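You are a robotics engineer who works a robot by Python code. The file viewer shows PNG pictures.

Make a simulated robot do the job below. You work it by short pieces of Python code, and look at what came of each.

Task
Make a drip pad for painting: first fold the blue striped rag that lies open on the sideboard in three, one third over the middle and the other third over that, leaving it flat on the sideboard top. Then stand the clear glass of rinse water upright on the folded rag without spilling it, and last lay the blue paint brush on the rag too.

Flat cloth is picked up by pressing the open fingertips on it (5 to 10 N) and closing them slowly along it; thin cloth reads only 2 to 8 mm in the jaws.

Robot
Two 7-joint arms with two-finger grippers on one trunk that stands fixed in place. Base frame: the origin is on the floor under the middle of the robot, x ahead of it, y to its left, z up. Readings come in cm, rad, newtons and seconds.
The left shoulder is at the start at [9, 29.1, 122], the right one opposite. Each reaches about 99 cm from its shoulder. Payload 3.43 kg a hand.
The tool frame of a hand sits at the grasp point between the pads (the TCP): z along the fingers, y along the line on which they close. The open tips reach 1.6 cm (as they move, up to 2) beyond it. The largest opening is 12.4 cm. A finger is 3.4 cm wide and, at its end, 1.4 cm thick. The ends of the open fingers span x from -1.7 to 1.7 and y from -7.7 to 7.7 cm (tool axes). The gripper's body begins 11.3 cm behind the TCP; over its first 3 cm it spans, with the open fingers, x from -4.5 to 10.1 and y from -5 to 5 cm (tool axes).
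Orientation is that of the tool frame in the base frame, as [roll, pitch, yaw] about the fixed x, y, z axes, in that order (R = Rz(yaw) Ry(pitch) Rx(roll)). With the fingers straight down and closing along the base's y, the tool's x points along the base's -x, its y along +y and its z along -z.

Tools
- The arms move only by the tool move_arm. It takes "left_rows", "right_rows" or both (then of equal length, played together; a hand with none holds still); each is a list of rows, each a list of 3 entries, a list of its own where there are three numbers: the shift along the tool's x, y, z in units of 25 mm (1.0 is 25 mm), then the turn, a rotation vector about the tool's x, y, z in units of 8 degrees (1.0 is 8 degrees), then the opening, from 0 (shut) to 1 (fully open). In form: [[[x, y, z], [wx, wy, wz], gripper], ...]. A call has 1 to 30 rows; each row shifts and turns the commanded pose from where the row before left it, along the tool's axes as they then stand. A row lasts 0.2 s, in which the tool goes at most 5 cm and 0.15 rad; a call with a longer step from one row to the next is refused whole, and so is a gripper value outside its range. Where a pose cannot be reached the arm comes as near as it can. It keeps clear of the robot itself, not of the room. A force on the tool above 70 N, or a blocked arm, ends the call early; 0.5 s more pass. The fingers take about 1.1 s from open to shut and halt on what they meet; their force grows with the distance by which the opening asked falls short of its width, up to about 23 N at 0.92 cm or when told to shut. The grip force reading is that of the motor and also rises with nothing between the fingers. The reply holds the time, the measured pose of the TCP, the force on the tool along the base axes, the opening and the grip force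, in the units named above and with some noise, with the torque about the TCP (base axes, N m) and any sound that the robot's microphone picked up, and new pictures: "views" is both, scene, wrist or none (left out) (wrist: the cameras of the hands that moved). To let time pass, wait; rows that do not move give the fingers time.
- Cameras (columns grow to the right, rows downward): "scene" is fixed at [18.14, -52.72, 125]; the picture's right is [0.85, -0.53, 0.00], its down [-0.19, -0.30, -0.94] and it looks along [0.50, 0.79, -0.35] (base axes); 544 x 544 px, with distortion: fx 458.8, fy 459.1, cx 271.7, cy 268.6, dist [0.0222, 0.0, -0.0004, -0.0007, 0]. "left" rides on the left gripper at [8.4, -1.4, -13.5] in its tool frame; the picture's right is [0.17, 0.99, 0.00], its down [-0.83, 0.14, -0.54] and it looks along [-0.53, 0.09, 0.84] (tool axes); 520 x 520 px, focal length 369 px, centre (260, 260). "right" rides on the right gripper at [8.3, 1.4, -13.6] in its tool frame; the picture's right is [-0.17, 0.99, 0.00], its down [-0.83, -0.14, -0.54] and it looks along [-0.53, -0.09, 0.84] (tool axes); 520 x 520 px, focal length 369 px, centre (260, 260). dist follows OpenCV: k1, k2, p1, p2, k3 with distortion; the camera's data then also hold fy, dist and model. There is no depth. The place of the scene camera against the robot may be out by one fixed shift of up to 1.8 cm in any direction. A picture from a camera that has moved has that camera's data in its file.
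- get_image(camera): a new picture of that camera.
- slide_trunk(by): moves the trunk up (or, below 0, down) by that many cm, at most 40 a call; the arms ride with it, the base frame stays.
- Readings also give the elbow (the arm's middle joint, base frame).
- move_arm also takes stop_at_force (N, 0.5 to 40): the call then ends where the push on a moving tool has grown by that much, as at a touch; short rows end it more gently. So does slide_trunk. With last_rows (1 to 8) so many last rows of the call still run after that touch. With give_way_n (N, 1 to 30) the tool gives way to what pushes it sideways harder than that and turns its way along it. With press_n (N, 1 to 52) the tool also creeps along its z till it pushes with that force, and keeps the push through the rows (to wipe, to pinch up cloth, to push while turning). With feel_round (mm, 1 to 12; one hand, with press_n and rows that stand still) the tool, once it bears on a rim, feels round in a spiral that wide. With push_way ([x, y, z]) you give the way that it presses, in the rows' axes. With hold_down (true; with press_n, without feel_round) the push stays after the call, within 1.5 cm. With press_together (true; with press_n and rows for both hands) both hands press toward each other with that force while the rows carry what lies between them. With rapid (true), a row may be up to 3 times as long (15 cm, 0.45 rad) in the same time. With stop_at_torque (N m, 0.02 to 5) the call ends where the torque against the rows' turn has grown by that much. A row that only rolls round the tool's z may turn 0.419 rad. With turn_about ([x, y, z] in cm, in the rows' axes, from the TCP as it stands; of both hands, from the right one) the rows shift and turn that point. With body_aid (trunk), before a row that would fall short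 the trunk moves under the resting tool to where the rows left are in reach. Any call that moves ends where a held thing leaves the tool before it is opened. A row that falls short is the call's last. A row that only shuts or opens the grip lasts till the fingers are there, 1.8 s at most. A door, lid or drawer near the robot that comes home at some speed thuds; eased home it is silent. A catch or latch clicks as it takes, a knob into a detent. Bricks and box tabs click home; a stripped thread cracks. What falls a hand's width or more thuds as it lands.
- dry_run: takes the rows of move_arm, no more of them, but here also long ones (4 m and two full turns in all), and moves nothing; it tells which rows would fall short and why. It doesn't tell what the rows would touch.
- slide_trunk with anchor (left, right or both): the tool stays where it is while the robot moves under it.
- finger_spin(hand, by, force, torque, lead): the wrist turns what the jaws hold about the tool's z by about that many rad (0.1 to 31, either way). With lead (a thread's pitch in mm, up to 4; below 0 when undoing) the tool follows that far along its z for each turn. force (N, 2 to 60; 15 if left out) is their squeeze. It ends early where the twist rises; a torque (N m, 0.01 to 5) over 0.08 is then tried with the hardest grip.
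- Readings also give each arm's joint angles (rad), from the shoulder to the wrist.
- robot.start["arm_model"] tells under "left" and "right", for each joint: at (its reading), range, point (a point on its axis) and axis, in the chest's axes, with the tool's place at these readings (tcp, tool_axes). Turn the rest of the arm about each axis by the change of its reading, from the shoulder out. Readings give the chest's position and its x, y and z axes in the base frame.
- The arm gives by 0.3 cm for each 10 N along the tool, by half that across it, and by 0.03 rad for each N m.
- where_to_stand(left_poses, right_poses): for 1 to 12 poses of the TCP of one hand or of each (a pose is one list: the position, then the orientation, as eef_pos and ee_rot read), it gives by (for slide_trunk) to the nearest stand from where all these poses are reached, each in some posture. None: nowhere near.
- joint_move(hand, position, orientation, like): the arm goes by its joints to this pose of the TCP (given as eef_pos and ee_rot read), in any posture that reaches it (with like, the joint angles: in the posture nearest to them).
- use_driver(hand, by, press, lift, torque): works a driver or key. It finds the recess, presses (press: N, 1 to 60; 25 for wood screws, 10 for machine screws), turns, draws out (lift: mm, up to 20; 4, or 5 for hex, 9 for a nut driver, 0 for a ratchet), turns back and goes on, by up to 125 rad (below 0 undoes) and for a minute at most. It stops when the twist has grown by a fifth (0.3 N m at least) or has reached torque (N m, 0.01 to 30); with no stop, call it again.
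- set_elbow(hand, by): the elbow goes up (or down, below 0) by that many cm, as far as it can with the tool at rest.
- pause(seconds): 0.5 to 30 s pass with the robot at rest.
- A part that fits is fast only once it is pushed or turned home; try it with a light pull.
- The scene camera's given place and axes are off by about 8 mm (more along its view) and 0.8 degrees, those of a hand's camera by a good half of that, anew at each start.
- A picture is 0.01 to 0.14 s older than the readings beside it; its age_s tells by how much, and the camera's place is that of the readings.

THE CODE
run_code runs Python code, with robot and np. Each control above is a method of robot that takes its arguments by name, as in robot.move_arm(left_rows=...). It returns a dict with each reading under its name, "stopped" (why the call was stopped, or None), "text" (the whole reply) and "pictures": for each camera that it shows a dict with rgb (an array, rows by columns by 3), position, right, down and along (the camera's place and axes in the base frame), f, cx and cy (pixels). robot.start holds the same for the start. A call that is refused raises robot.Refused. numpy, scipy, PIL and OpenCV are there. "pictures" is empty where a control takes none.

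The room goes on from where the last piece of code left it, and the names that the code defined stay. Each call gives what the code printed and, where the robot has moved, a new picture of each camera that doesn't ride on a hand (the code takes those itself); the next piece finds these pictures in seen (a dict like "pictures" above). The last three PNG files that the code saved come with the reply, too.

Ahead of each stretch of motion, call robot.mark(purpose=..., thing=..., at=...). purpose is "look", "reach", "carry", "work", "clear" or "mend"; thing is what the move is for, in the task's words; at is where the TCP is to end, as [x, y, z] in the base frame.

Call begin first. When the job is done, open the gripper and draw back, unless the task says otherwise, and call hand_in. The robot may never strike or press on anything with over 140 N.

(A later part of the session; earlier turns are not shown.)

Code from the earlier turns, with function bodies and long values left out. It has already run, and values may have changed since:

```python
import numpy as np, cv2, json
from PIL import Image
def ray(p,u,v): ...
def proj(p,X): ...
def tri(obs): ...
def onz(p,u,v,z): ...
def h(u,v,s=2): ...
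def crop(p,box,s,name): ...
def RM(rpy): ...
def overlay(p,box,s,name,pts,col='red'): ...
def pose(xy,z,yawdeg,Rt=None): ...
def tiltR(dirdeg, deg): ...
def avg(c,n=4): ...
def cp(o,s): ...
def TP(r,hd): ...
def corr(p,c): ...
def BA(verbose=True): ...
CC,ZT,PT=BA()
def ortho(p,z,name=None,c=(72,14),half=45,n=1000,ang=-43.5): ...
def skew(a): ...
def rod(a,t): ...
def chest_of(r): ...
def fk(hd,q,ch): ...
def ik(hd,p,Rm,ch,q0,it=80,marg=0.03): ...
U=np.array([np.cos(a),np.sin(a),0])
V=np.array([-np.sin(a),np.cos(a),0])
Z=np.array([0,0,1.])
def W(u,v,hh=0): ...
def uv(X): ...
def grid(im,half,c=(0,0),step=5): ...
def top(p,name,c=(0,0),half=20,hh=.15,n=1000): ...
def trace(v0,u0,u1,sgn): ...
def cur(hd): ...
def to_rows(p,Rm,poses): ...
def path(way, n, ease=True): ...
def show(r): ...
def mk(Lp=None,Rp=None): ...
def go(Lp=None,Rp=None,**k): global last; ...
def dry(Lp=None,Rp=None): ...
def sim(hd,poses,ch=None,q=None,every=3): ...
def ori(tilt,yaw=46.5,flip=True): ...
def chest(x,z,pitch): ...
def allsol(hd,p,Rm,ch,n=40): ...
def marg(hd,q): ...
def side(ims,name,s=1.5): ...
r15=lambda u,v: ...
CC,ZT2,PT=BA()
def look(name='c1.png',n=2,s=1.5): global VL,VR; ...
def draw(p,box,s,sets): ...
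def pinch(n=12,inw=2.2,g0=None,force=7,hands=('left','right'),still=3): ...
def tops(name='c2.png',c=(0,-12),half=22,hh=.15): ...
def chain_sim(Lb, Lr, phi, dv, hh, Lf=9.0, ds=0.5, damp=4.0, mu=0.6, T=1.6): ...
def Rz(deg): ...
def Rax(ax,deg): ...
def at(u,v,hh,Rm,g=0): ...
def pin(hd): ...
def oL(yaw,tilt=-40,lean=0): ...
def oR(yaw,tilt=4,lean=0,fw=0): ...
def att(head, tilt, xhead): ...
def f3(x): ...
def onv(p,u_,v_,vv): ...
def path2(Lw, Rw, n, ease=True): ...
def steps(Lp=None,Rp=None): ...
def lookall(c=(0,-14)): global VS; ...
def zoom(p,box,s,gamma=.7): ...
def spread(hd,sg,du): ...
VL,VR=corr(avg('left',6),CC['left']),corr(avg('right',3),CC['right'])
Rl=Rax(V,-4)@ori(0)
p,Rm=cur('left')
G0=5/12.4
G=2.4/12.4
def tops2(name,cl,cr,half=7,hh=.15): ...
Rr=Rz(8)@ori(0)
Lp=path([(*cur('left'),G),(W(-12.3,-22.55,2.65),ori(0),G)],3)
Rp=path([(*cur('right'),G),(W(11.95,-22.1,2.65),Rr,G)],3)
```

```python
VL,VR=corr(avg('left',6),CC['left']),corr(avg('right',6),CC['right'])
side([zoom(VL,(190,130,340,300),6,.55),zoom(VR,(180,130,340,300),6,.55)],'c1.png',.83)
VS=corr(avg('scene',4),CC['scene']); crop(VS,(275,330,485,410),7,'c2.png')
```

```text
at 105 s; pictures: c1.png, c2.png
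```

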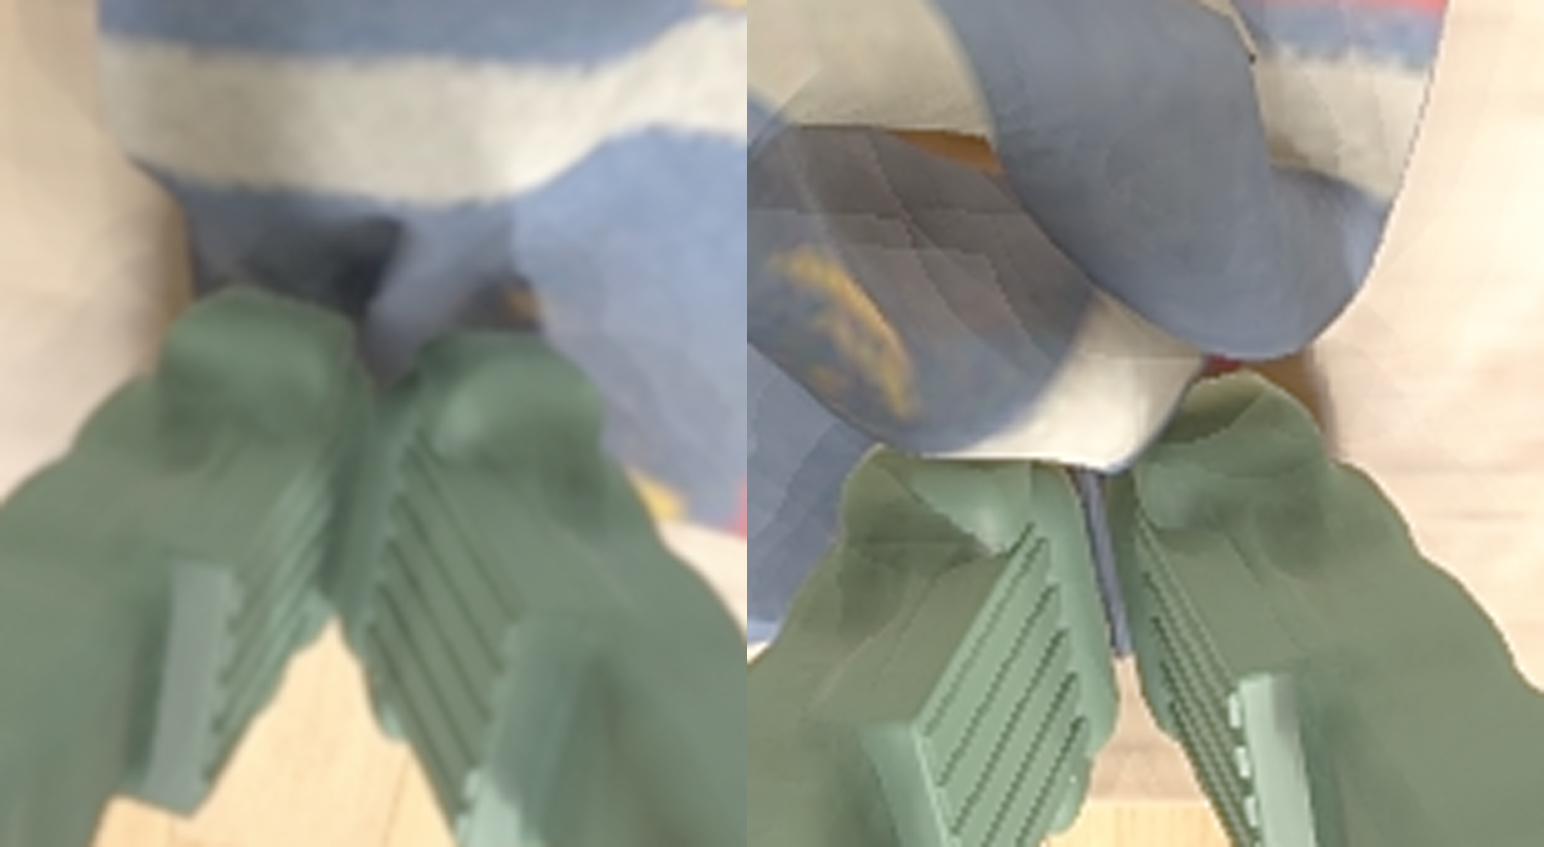

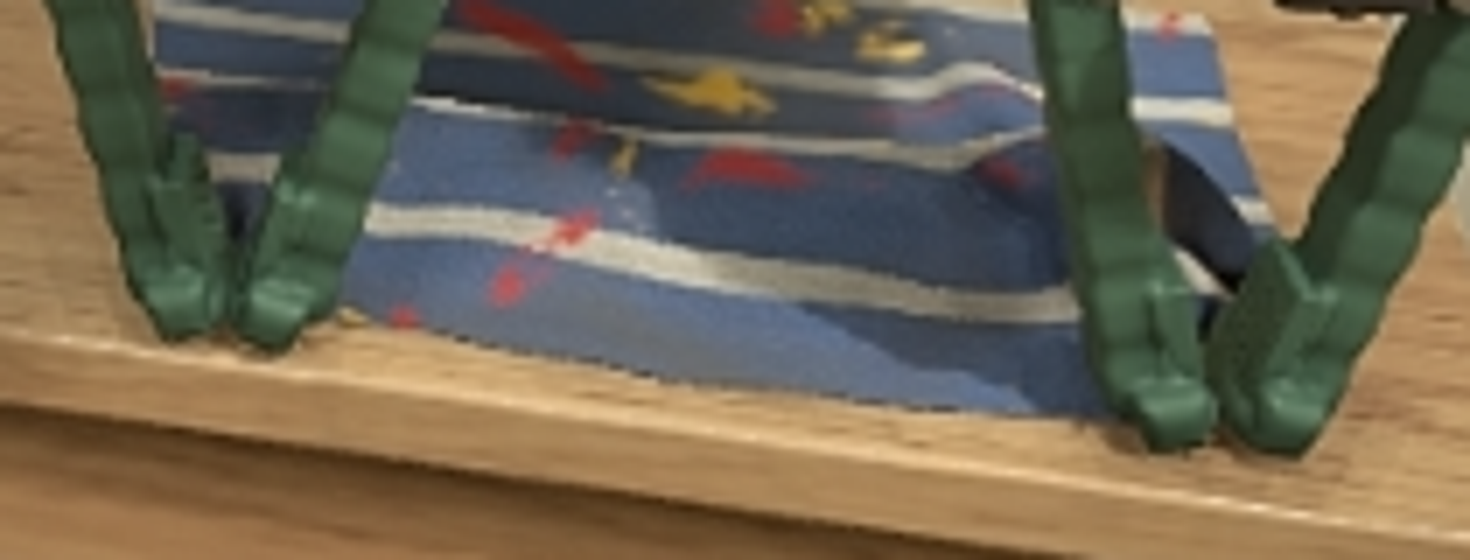

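```python
robot.mark(purpose='mend',thing='blue striped rag',at=list(map(float,W(-12,-22.5,2.3))))
p,Rm=cur('left'); G=3.3/12.4; n=7
Lp=[(p-U*.7*i/n+Z*.6*min(1,1.2*i/n),Rax(V,-3*min(1,2*i/n))@ori(0),G*i/n) for i in range(1,n+1)]
go(Lp,press_n=4)
p,Rm=cur('right'); go(None,path([(p,Rm,0),(p+Z*1.8,Rm,0)],3))
look(n=3); tops2('c3.png',(-12,-20),(12,-20))
```

```text
left uvh [-12.03 -22.5    2.35] tilt v -0.0 u 2.6 F [-0.4, 0.0, 2.2] w 3.24 gf 0.1 q [2.555, 0.047, -1.881, 1.634, -1.223, 0.271, 0.831] el [48.17, 27.88, 121.4]
right uvh [ 11.09 -22.05   1.86] tilt v 0.2 u -0.0 F [0.2, -0.8, 7.3] w 0.14 gf 18.9 q [2.569, 0.044, -2.293, 1.042, -1.098, 0.635, -1.492] el [48.54, -28.18, 120.92]
t 107.1 stopped None chest [9.7, 0.1, 111.3] [-25.2, 33.9]
["left joints allow a turn about the tool's z of: [2.269, -2.269]"]
left uvh [-12.02 -22.52   2.35] tilt v -0.1 u 2.5 F [0.5, 0.5, 2.2] w 3.26 gf 0.1 q [2.553, 0.045, -1.881, 1.632, -1.223, 0.271, 0.831] el [48.17, 27.88, 121.4]
right uvh [ 10.91 -22.06   3.16] tilt v -0.1 u -0.1 F [0.3, 0.3, 0.3] w 0.14 gf 18.7 q [2.566, 0.045, -2.243, 1.011, -1.171, 0.625, -1.546] el [48.48, -28.45, 120.8]
t 108.3 stopped None chest [9.73, 0.08, 111.34] [-25.0, 34.0]
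["right joints allow a turn about the tool's z of: [4.712, -1.745]"]
at 110 s; pictures: scene, c1.png, c3.png
```

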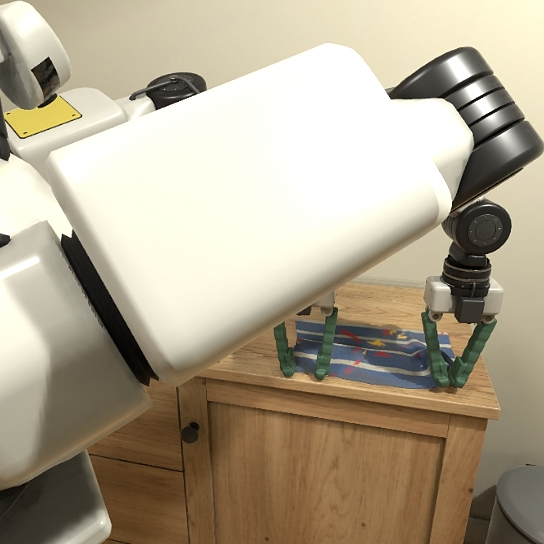

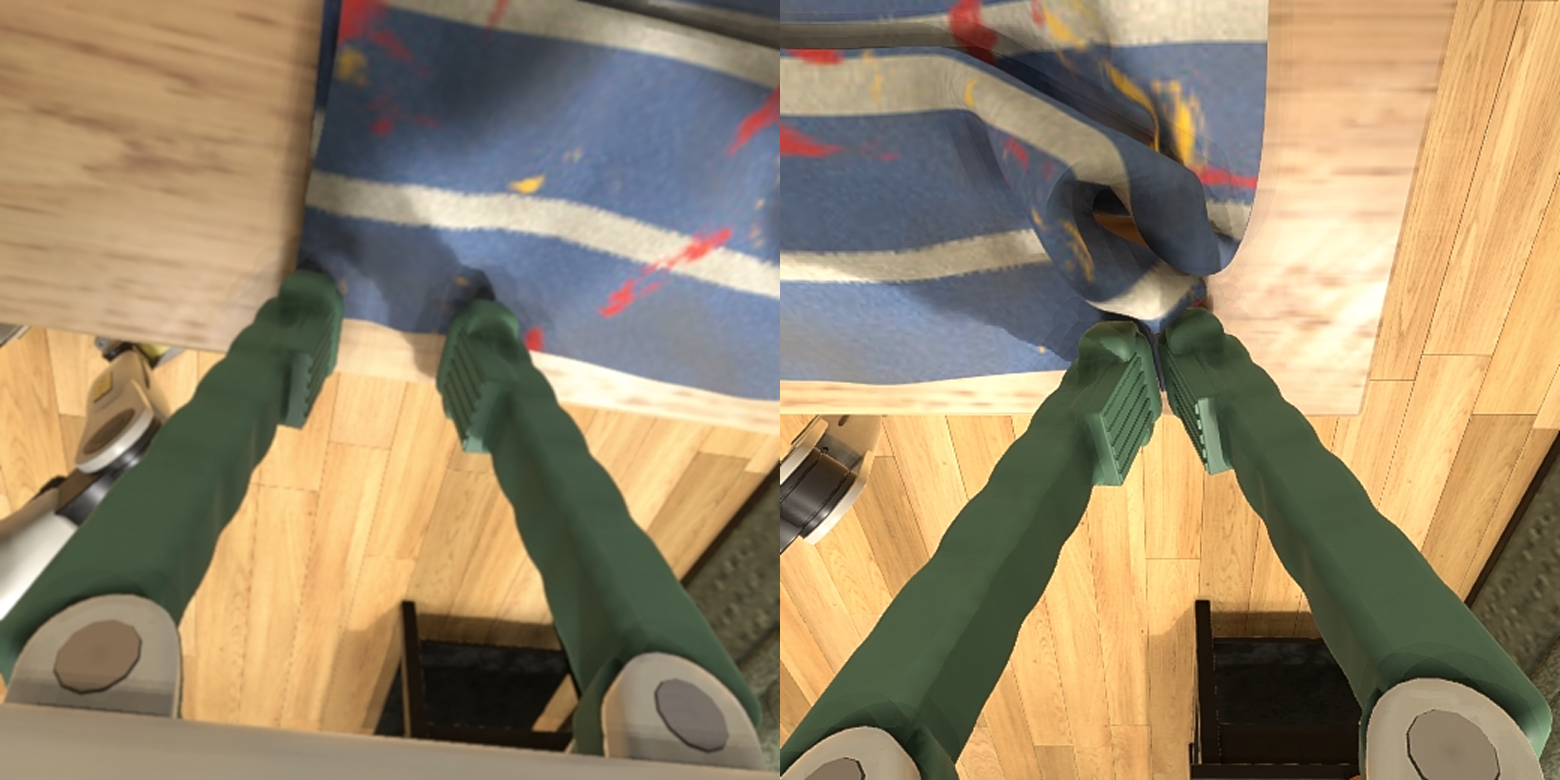

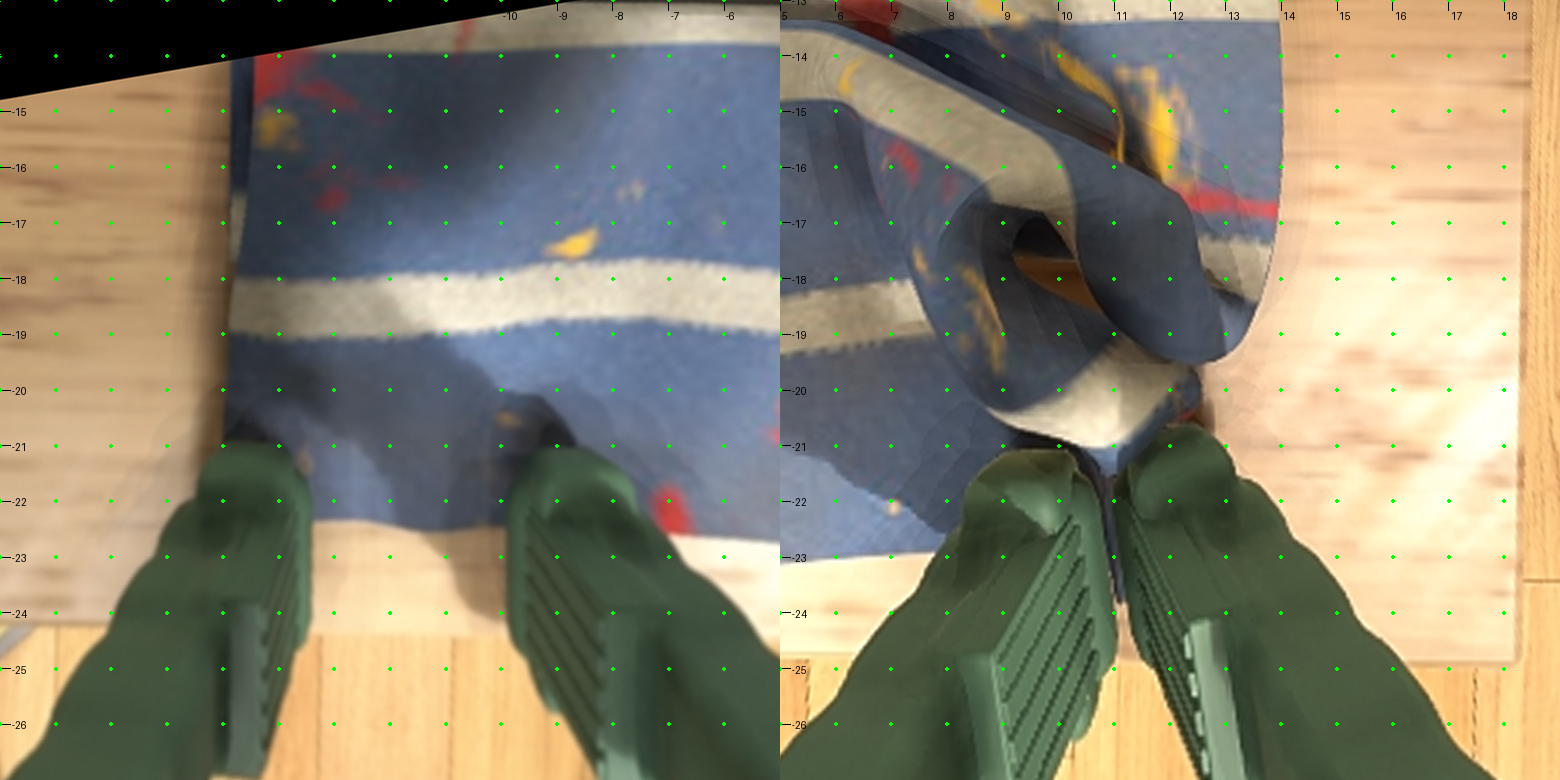

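```python
robot.mark(purpose='mend',thing='blue striped rag',at=list(map(float,W(-10.5,-22.5,1.9))))
p,Rm=cur('left'); Rl=Rax(V,-.2)@ori(0); p=p+U*.08-Z*.1; n=9
Lp=[(p,Rl,G)]*4+[(p+U*1.4*min(1,i/(n-1)),Rl,G*(1-i/n)) for i in range(1,n+1)]+[(p+U*1.4,Rl,0)]*2
go(Lp,press_n=7); look(n=3)
```

```text
left uvh [-10.6  -22.63   1.95] tilt v 0.2 u 0.6 F [-0.5, 1.5, 7.4] w 0.21 gf 22.7 q [2.545, -0.016, -1.902, 1.522, -1.244, 0.321, 0.773] el [48.08, 25.42, 120.78]
right uvh [ 10.88 -22.07   3.17] tilt v -0.1 u -0.1 F [0.1, -0.1, -0.3] w 0.14 gf 19.6 q [2.566, 0.045, -2.243, 1.012, -1.171, 0.625, -1.545] el [48.72, -28.3, 121.12]
t 113.3 stopped None chest [9.71, 0.09, 111.35] [-25.0, 34.0]
["left joints allow a turn about the tool's z of: [1.222, -2.269]"]
at 113 s; pictures: scene, c1.png
```

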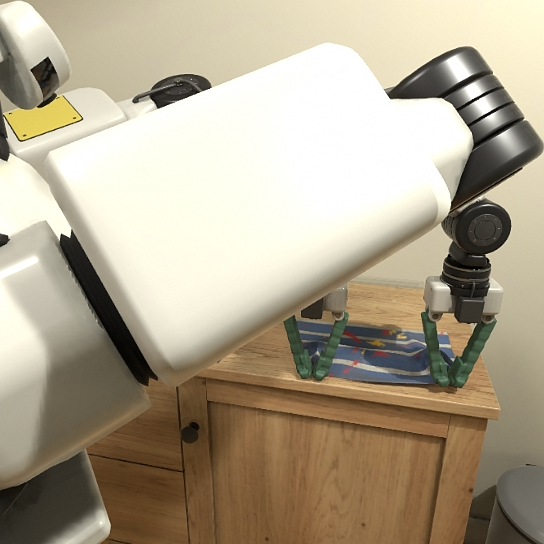

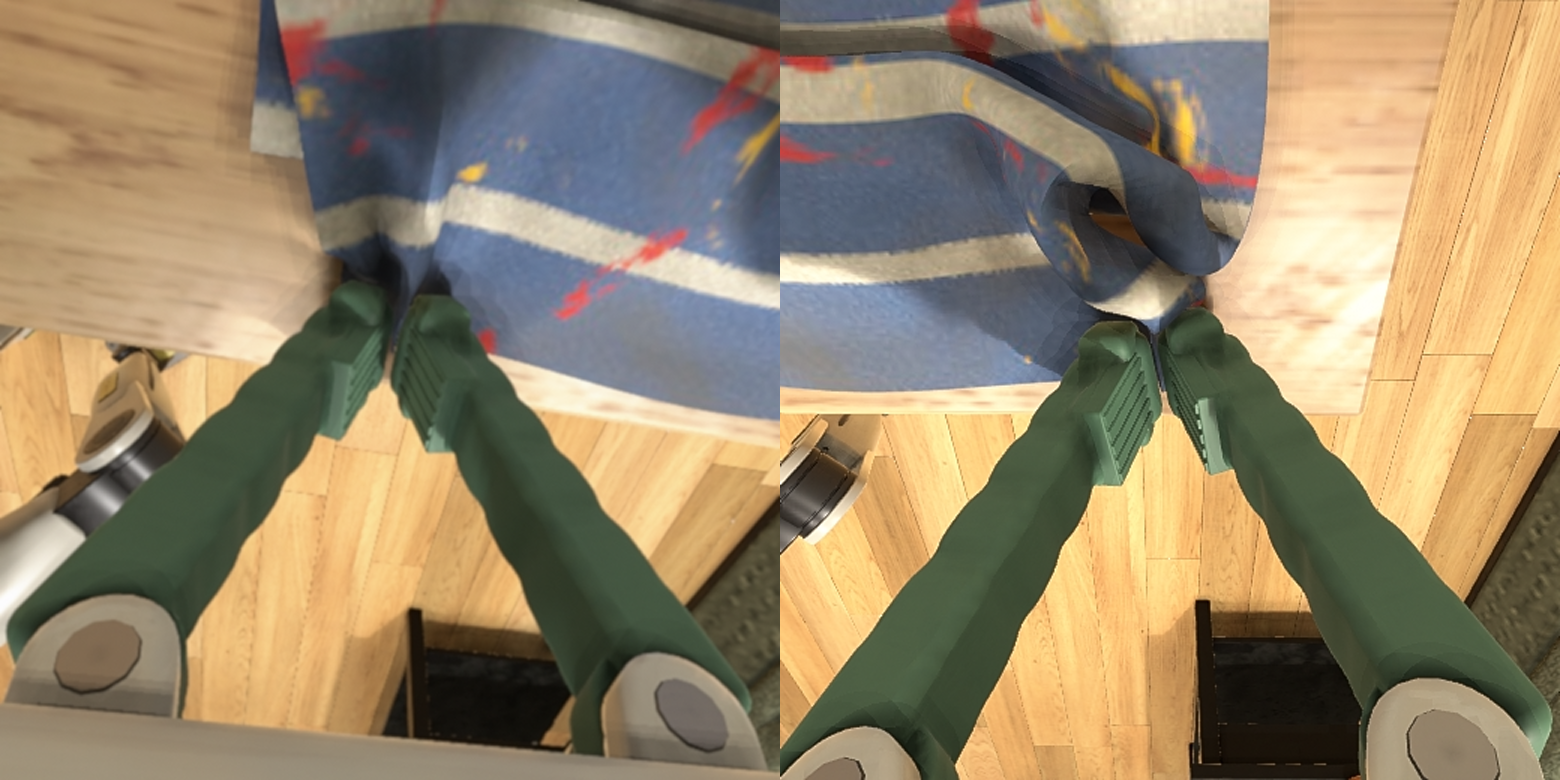

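```python
Lw=[(*cur('left'),0),at(-10.2,-22.2,5,att(-60,8,80)),at(-9.8,-21.3,10.5,att(-70,18,122)),at(-9.8,-21,13.3,att(-70,24,150)),at(-9.9,-23.3,8,att(-68,30,170))]
Rw=[(*cur('right'),0),at(10.5,-21.8,5.3,oR(-26,0,0,1)),at(10.1,-21.1,10.5,oR(-72,0,0,3)),at(10.1,-21,13.3,oR(-104,0,0,5)),at(10.2,-23.3,8,oR(-138,0,3,6))]
Lp,Rp=path2(Lw,Rw,22); print(steps(Lp,Rp))
L2,R2=path2([Lw[-1],at(-10,-22.5,6.8,att(-67,31,173)),at(-10.2,-18.3,5.3,att(-65,32,178)),at(-10.3,-14.3,1.5,att(-62,32,184))],[Rw[-1],at(10.3,-22.5,6.8,oR(-141,0,3,8)),at(10.4,-18.3,5.3,oR(-146,0,3,13)),at(10.5,-14.3,1.5,oR(-152,0,3,18))],8)
res=robot.dry_run(**mk(Lp+L2,Rp+R2))['text'];print(res)
if 'every row' in res:
    robot.mark(purpose='work',thing='blue striped rag',at=list(map(float,Rw[-1][0])))
    r=go(Lp,Rp); lookall()
```

```text
[(1.57, 0.122), (1.56, 0.13)]
every row is in reach
left uvh [-10.47 -22.88   8.83] tilt v -13.7 u 27.2 F [1.4, -1.7, -0.5] w 0.14 gf 23.1 q [2.344, 0.419, -1.484, 1.943, -1.159, -0.04, 2.948] el [47.17, 41.53, 114.25]
right uvh [ 10.5  -23.33   9.86] tilt v 5.6 u -3.3 F [-1.5, 1.1, -0.3] w 0.14 gf 19.1 q [2.642, 0.209, -2.047, 1.155, -1.262, 0.564, 0.984] el [47.01, -34.5, 123.76]
t 118.3 stopped None chest [9.86, -0.01, 111.18] [-25.0, 34.0]
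["left joints allow a turn about the tool's z of: [6.109, 0.0]", "right joints allow a turn about the tool's z of: [2.094, -4.363]"]
at 121 s; pictures: scene, c1.png, c2.png, c3.png
```

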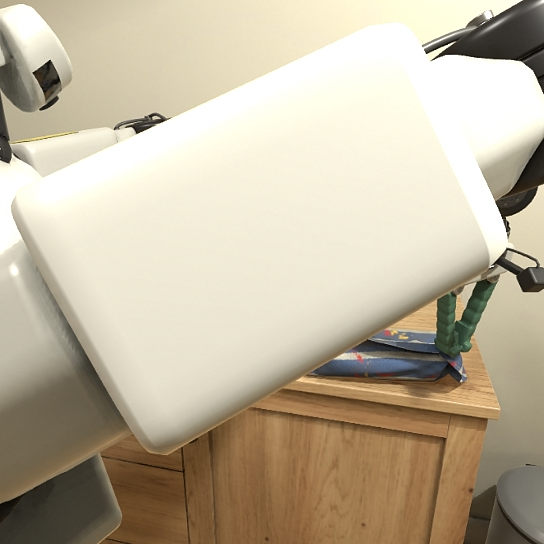

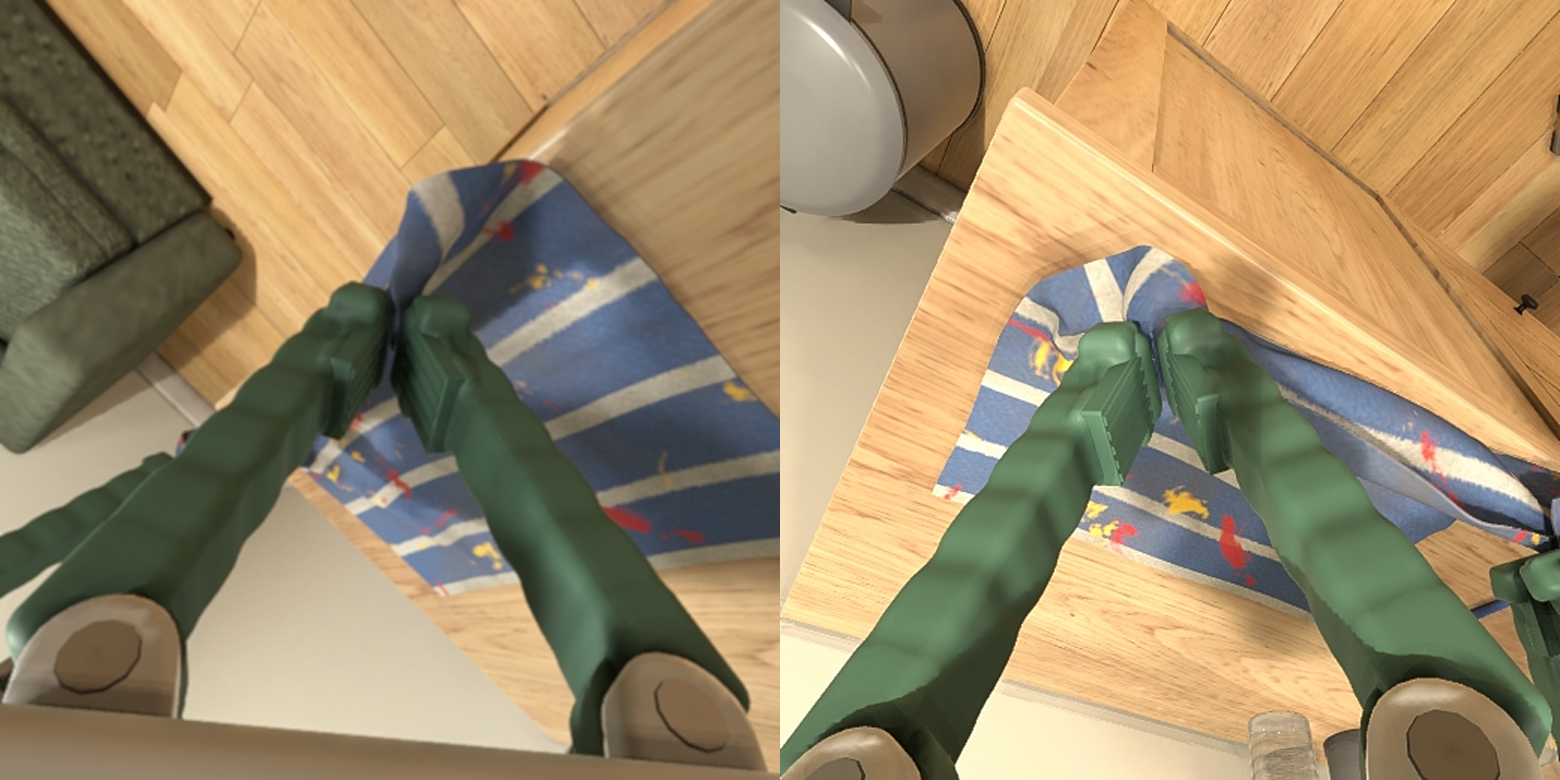

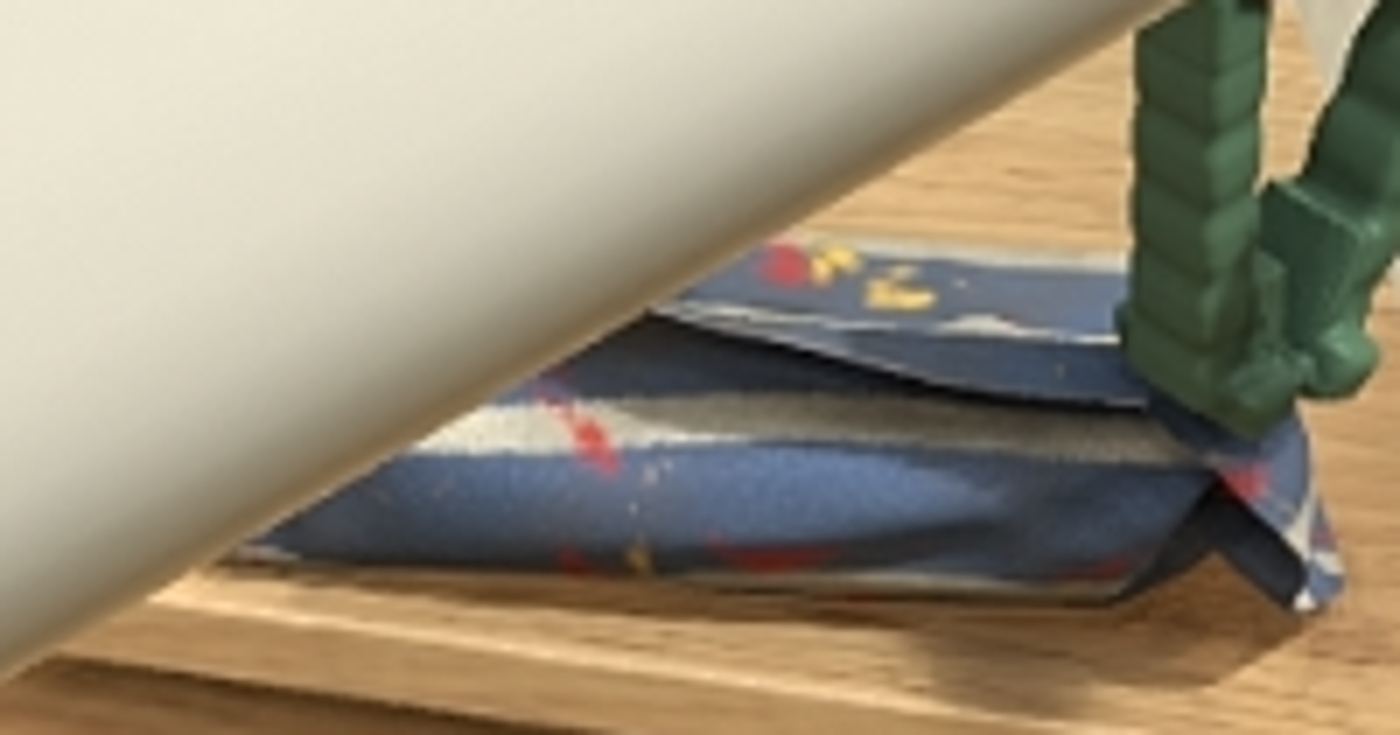

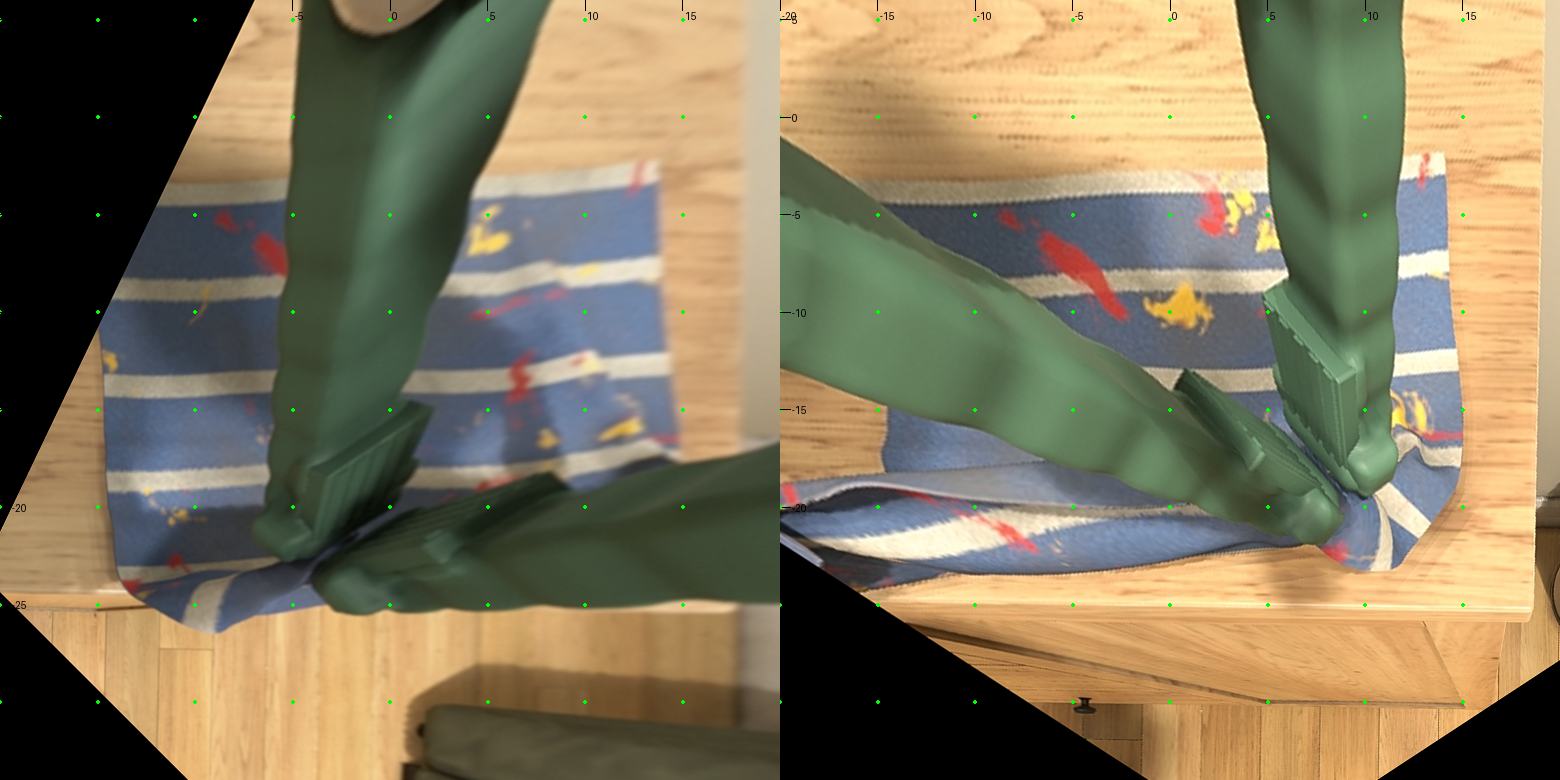

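```python
print(pin('left'),pin('right'))
Lp,Rp=path2([(*cur('left'),0),at(-8.9,-22.6,8.2,att(-60,33,172))],[(*cur('right'),0),at(9.1,-22.6,8.6,oR(-143,0,22,27))],6); print(steps(Lp,Rp))
res=robot.dry_run(**mk(Lp,Rp))['text'];print(res)
if 'every row' in res:
    robot.mark(purpose='work',thing='blue striped rag',at=list(map(float,Rp[-1][0])))
    r=go(Lp,Rp); lookall()
```

```text
[ -9.74 -23.22   7.45] [ 10.41 -23.17   8.27]
[(0.21, 0.017), (0.15, 0.089)]
every row is in reach
left uvh [ -9.69 -22.3    9.75] tilt v -10.7 u 31.4 F [0.1, 0.0, -0.1] w 0.14 gf 22.1 q [2.347, 0.424, -1.482, 1.983, -1.152, -0.138, 2.99] el [47.37, 42.11, 114.63]
right uvh [  9.63 -23.42   9.89] tilt v 27.1 u -21.6 F [0.9, -0.2, 0.5] w 0.14 gf 18.9 q [2.477, 0.552, -1.803, 1.33, -1.009, 0.597, 0.991] el [45.11, -46.67, 117.39]
t 126.0 stopped None chest [9.86, -0.06, 111.17] [-25.0, 34.0]
["left joints allow a turn about the tool's z of: [6.109, 0.0]", "right joints allow a turn about the tool's z of: [2.269, -4.363]"]
at 129 s; pictures: scene, c1.png, c2.png, c3.png
```

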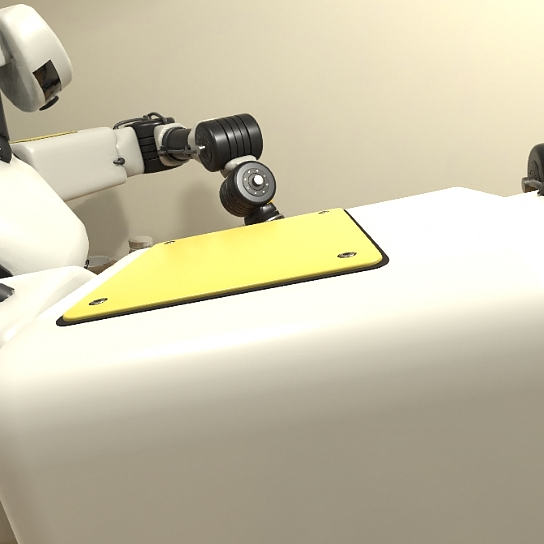

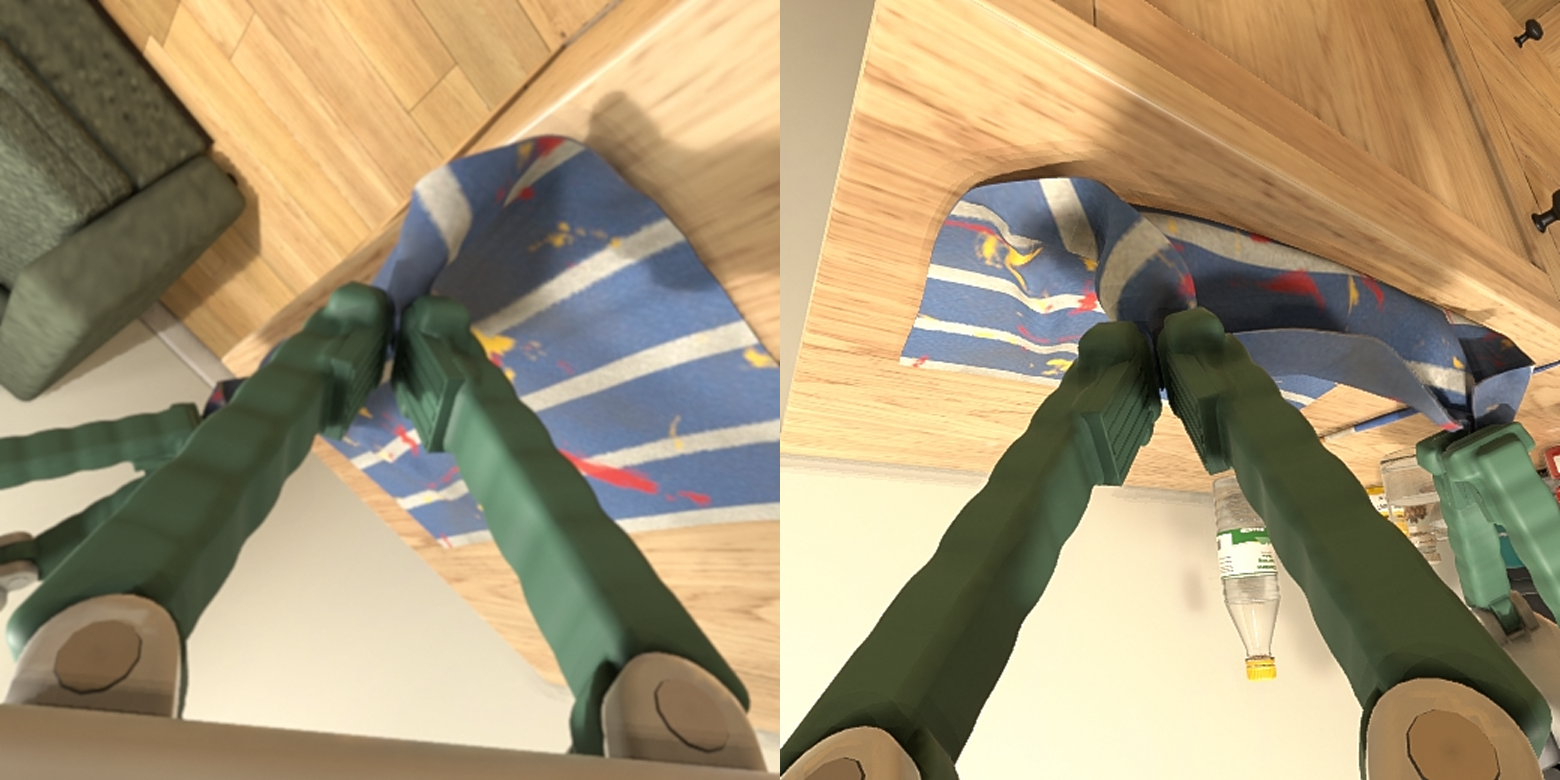

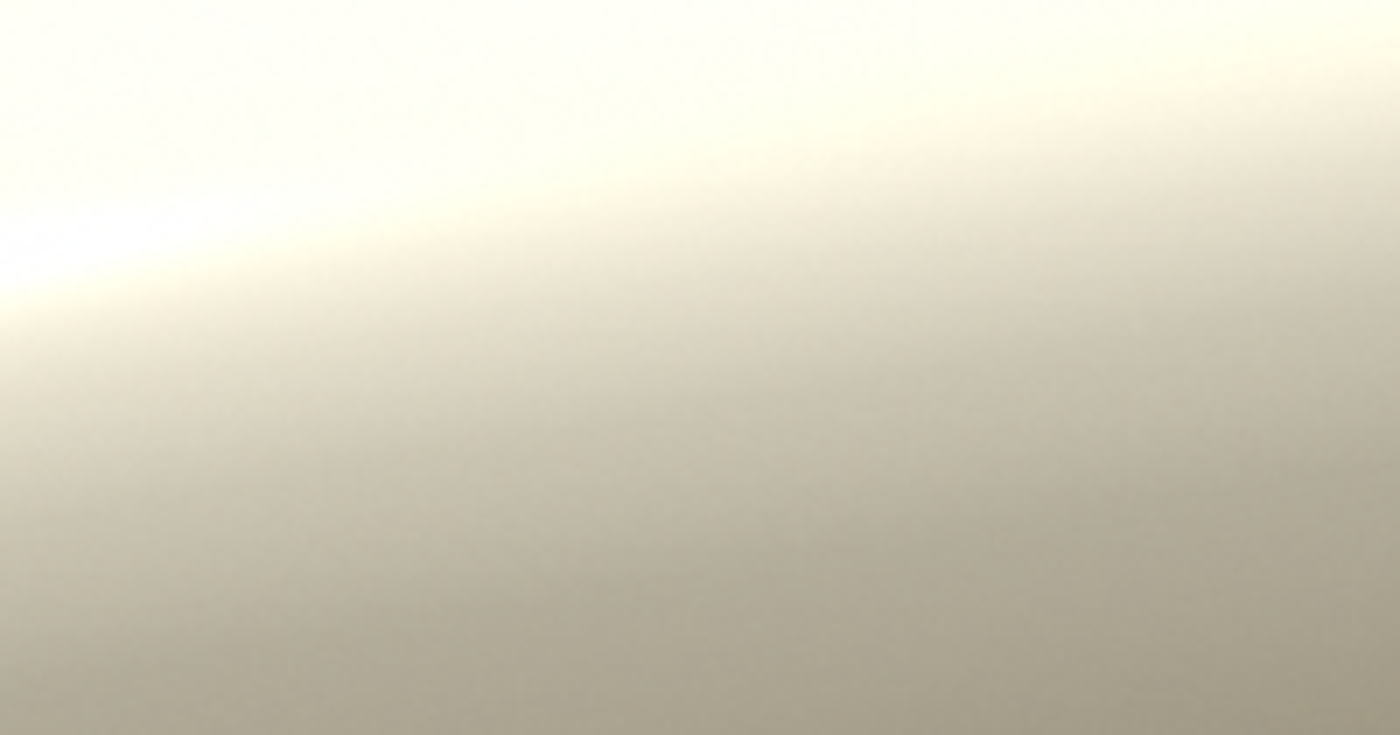

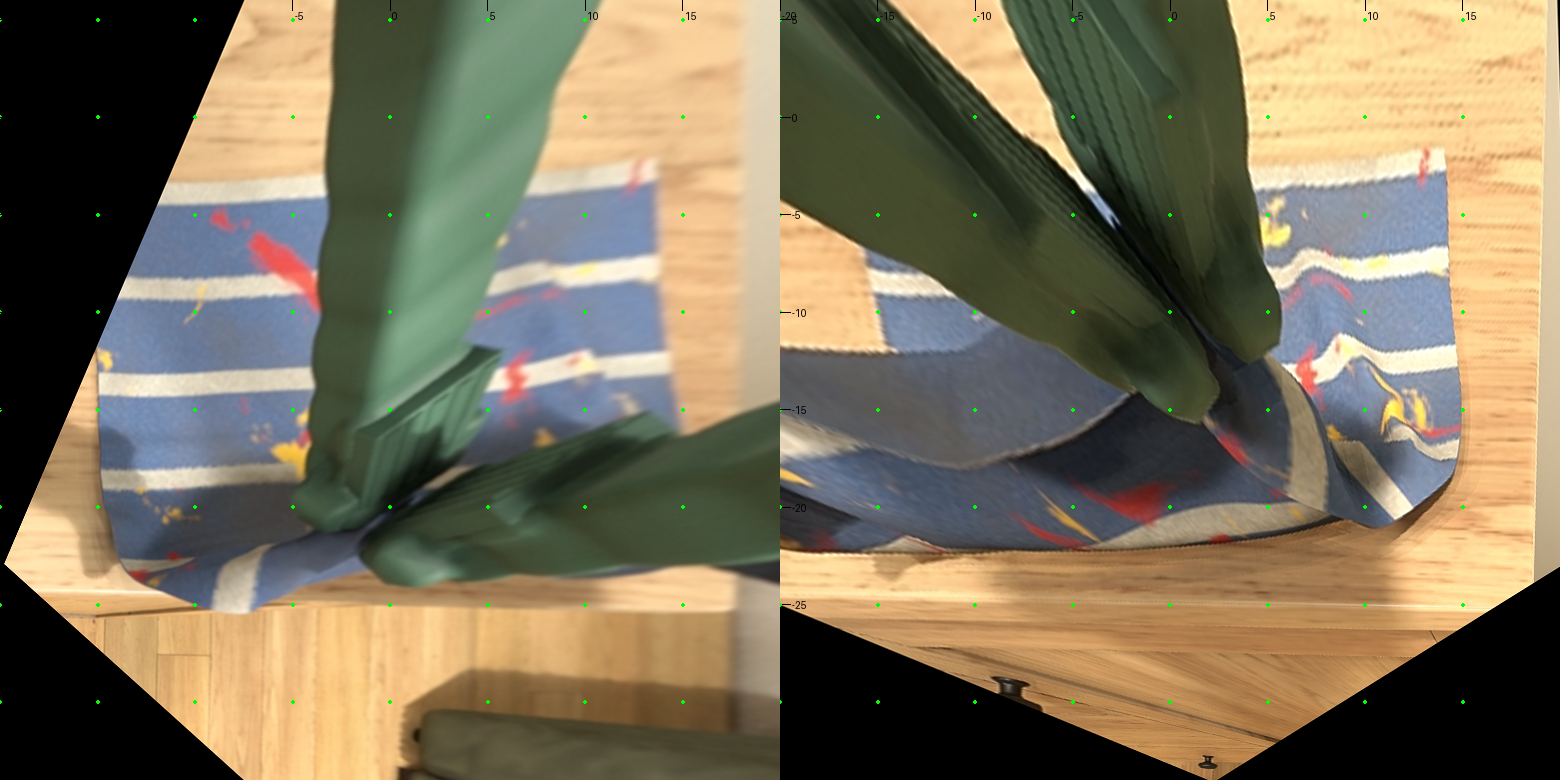

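```python
VR=corr(avg('right',6),CC['right'])
im=zoom(VR,(170,90,520,330),4,.6); Image.fromarray(im[::-1,::-1]).save('c1.png')
```

```text
at 133 s; pictures: c1.png
```

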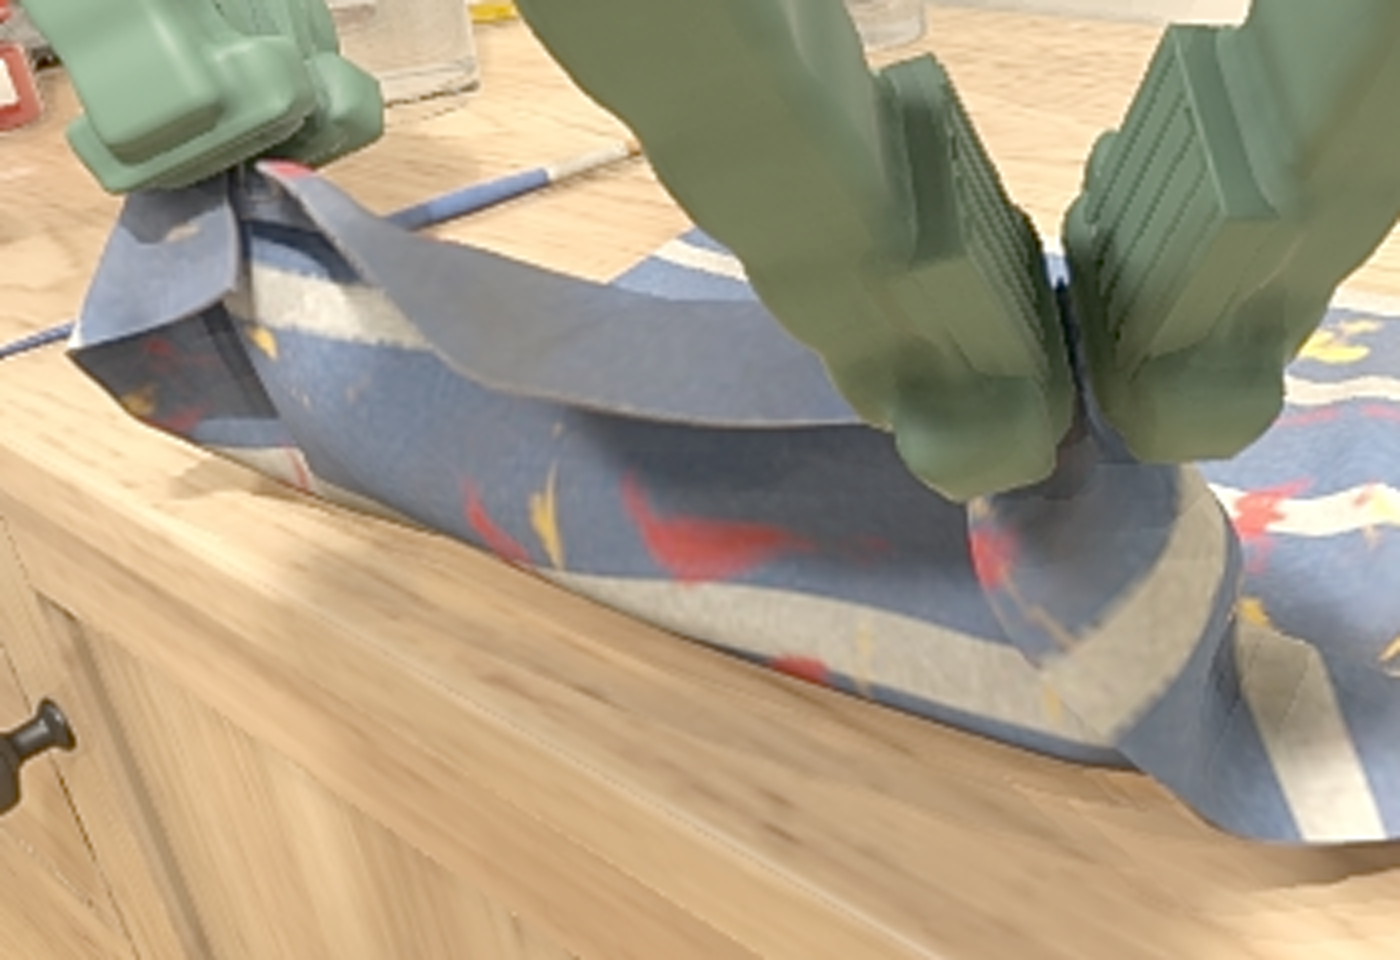

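```python
Lp,Rp=path2([(*cur('left'),0),at(-9.7,-22.2,8.2,att(-48,45,174))],[(*cur('right'),0),at(9.8,-22.2,8.2,oR(-198,0,26,24))],9); print(steps(Lp,Rp))
print('ridge',f3(Lp[-1][1][:,0]),f3(Rp[-1][1][:,0])); sim('left',Lp,every=9)
res=robot.dry_run(**mk(Lp,Rp))['text'];print(res)
def lookR(box=(100,40,520,340),s=3):
    im=zoom(VR,box,s,.6); Image.fromarray(im[::-1,::-1]).save('c2.png')
if 'every row' in res:
    robot.mark(purpose='work',thing='blue striped rag',at=list(map(float,Rp[-1][0])))
    r=go(Lp,Rp); print(pin('left'),pin('right')); look(n=3); lookR()
```

```text
[(0.15, 0.031), (0.14, 0.122)]
ridge [-0.58 -0.63 -0.53] [-0.28 -0.92 -0.26]
left 8 [ 2.04  0.46 -1.2   2.19 -1.33 -0.55  3.  ] err 0.01 0.001 elbow [ 46.77  43.53 104.25]
every row is in reach
left uvh [-10.9  -22.24   9.55] tilt v -4.0 u 44.8 F [-0.7, -1.3, -0.8] w 0.14 gf 23.0 q [2.046, 0.457, -1.199, 2.192, -1.335, -0.545, 3.007] el [46.82, 43.36, 104.33]
right uvh [ 10.45 -22.81   9.49] tilt v 24.4 u -26.3 F [0.4, 0.3, -0.8] w 0.14 gf 18.9 q [2.393, 0.44, -1.684, 1.049, -1.253, 0.674, 1.719] el [46.88, -42.88, 115.8]
t 139.4 stopped None chest [9.83, -0.04, 111.22] [-25.0, 34.0]
["left joints allow a turn about the tool's z of: [6.109, 0.0]", "right joints allow a turn about the tool's z of: [1.396, -5.411]"]
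[ -9.77 -22.32   8.42] [  9.74 -22.22   8.18]
at 141 s; pictures: scene, c1.png, c2.png
```

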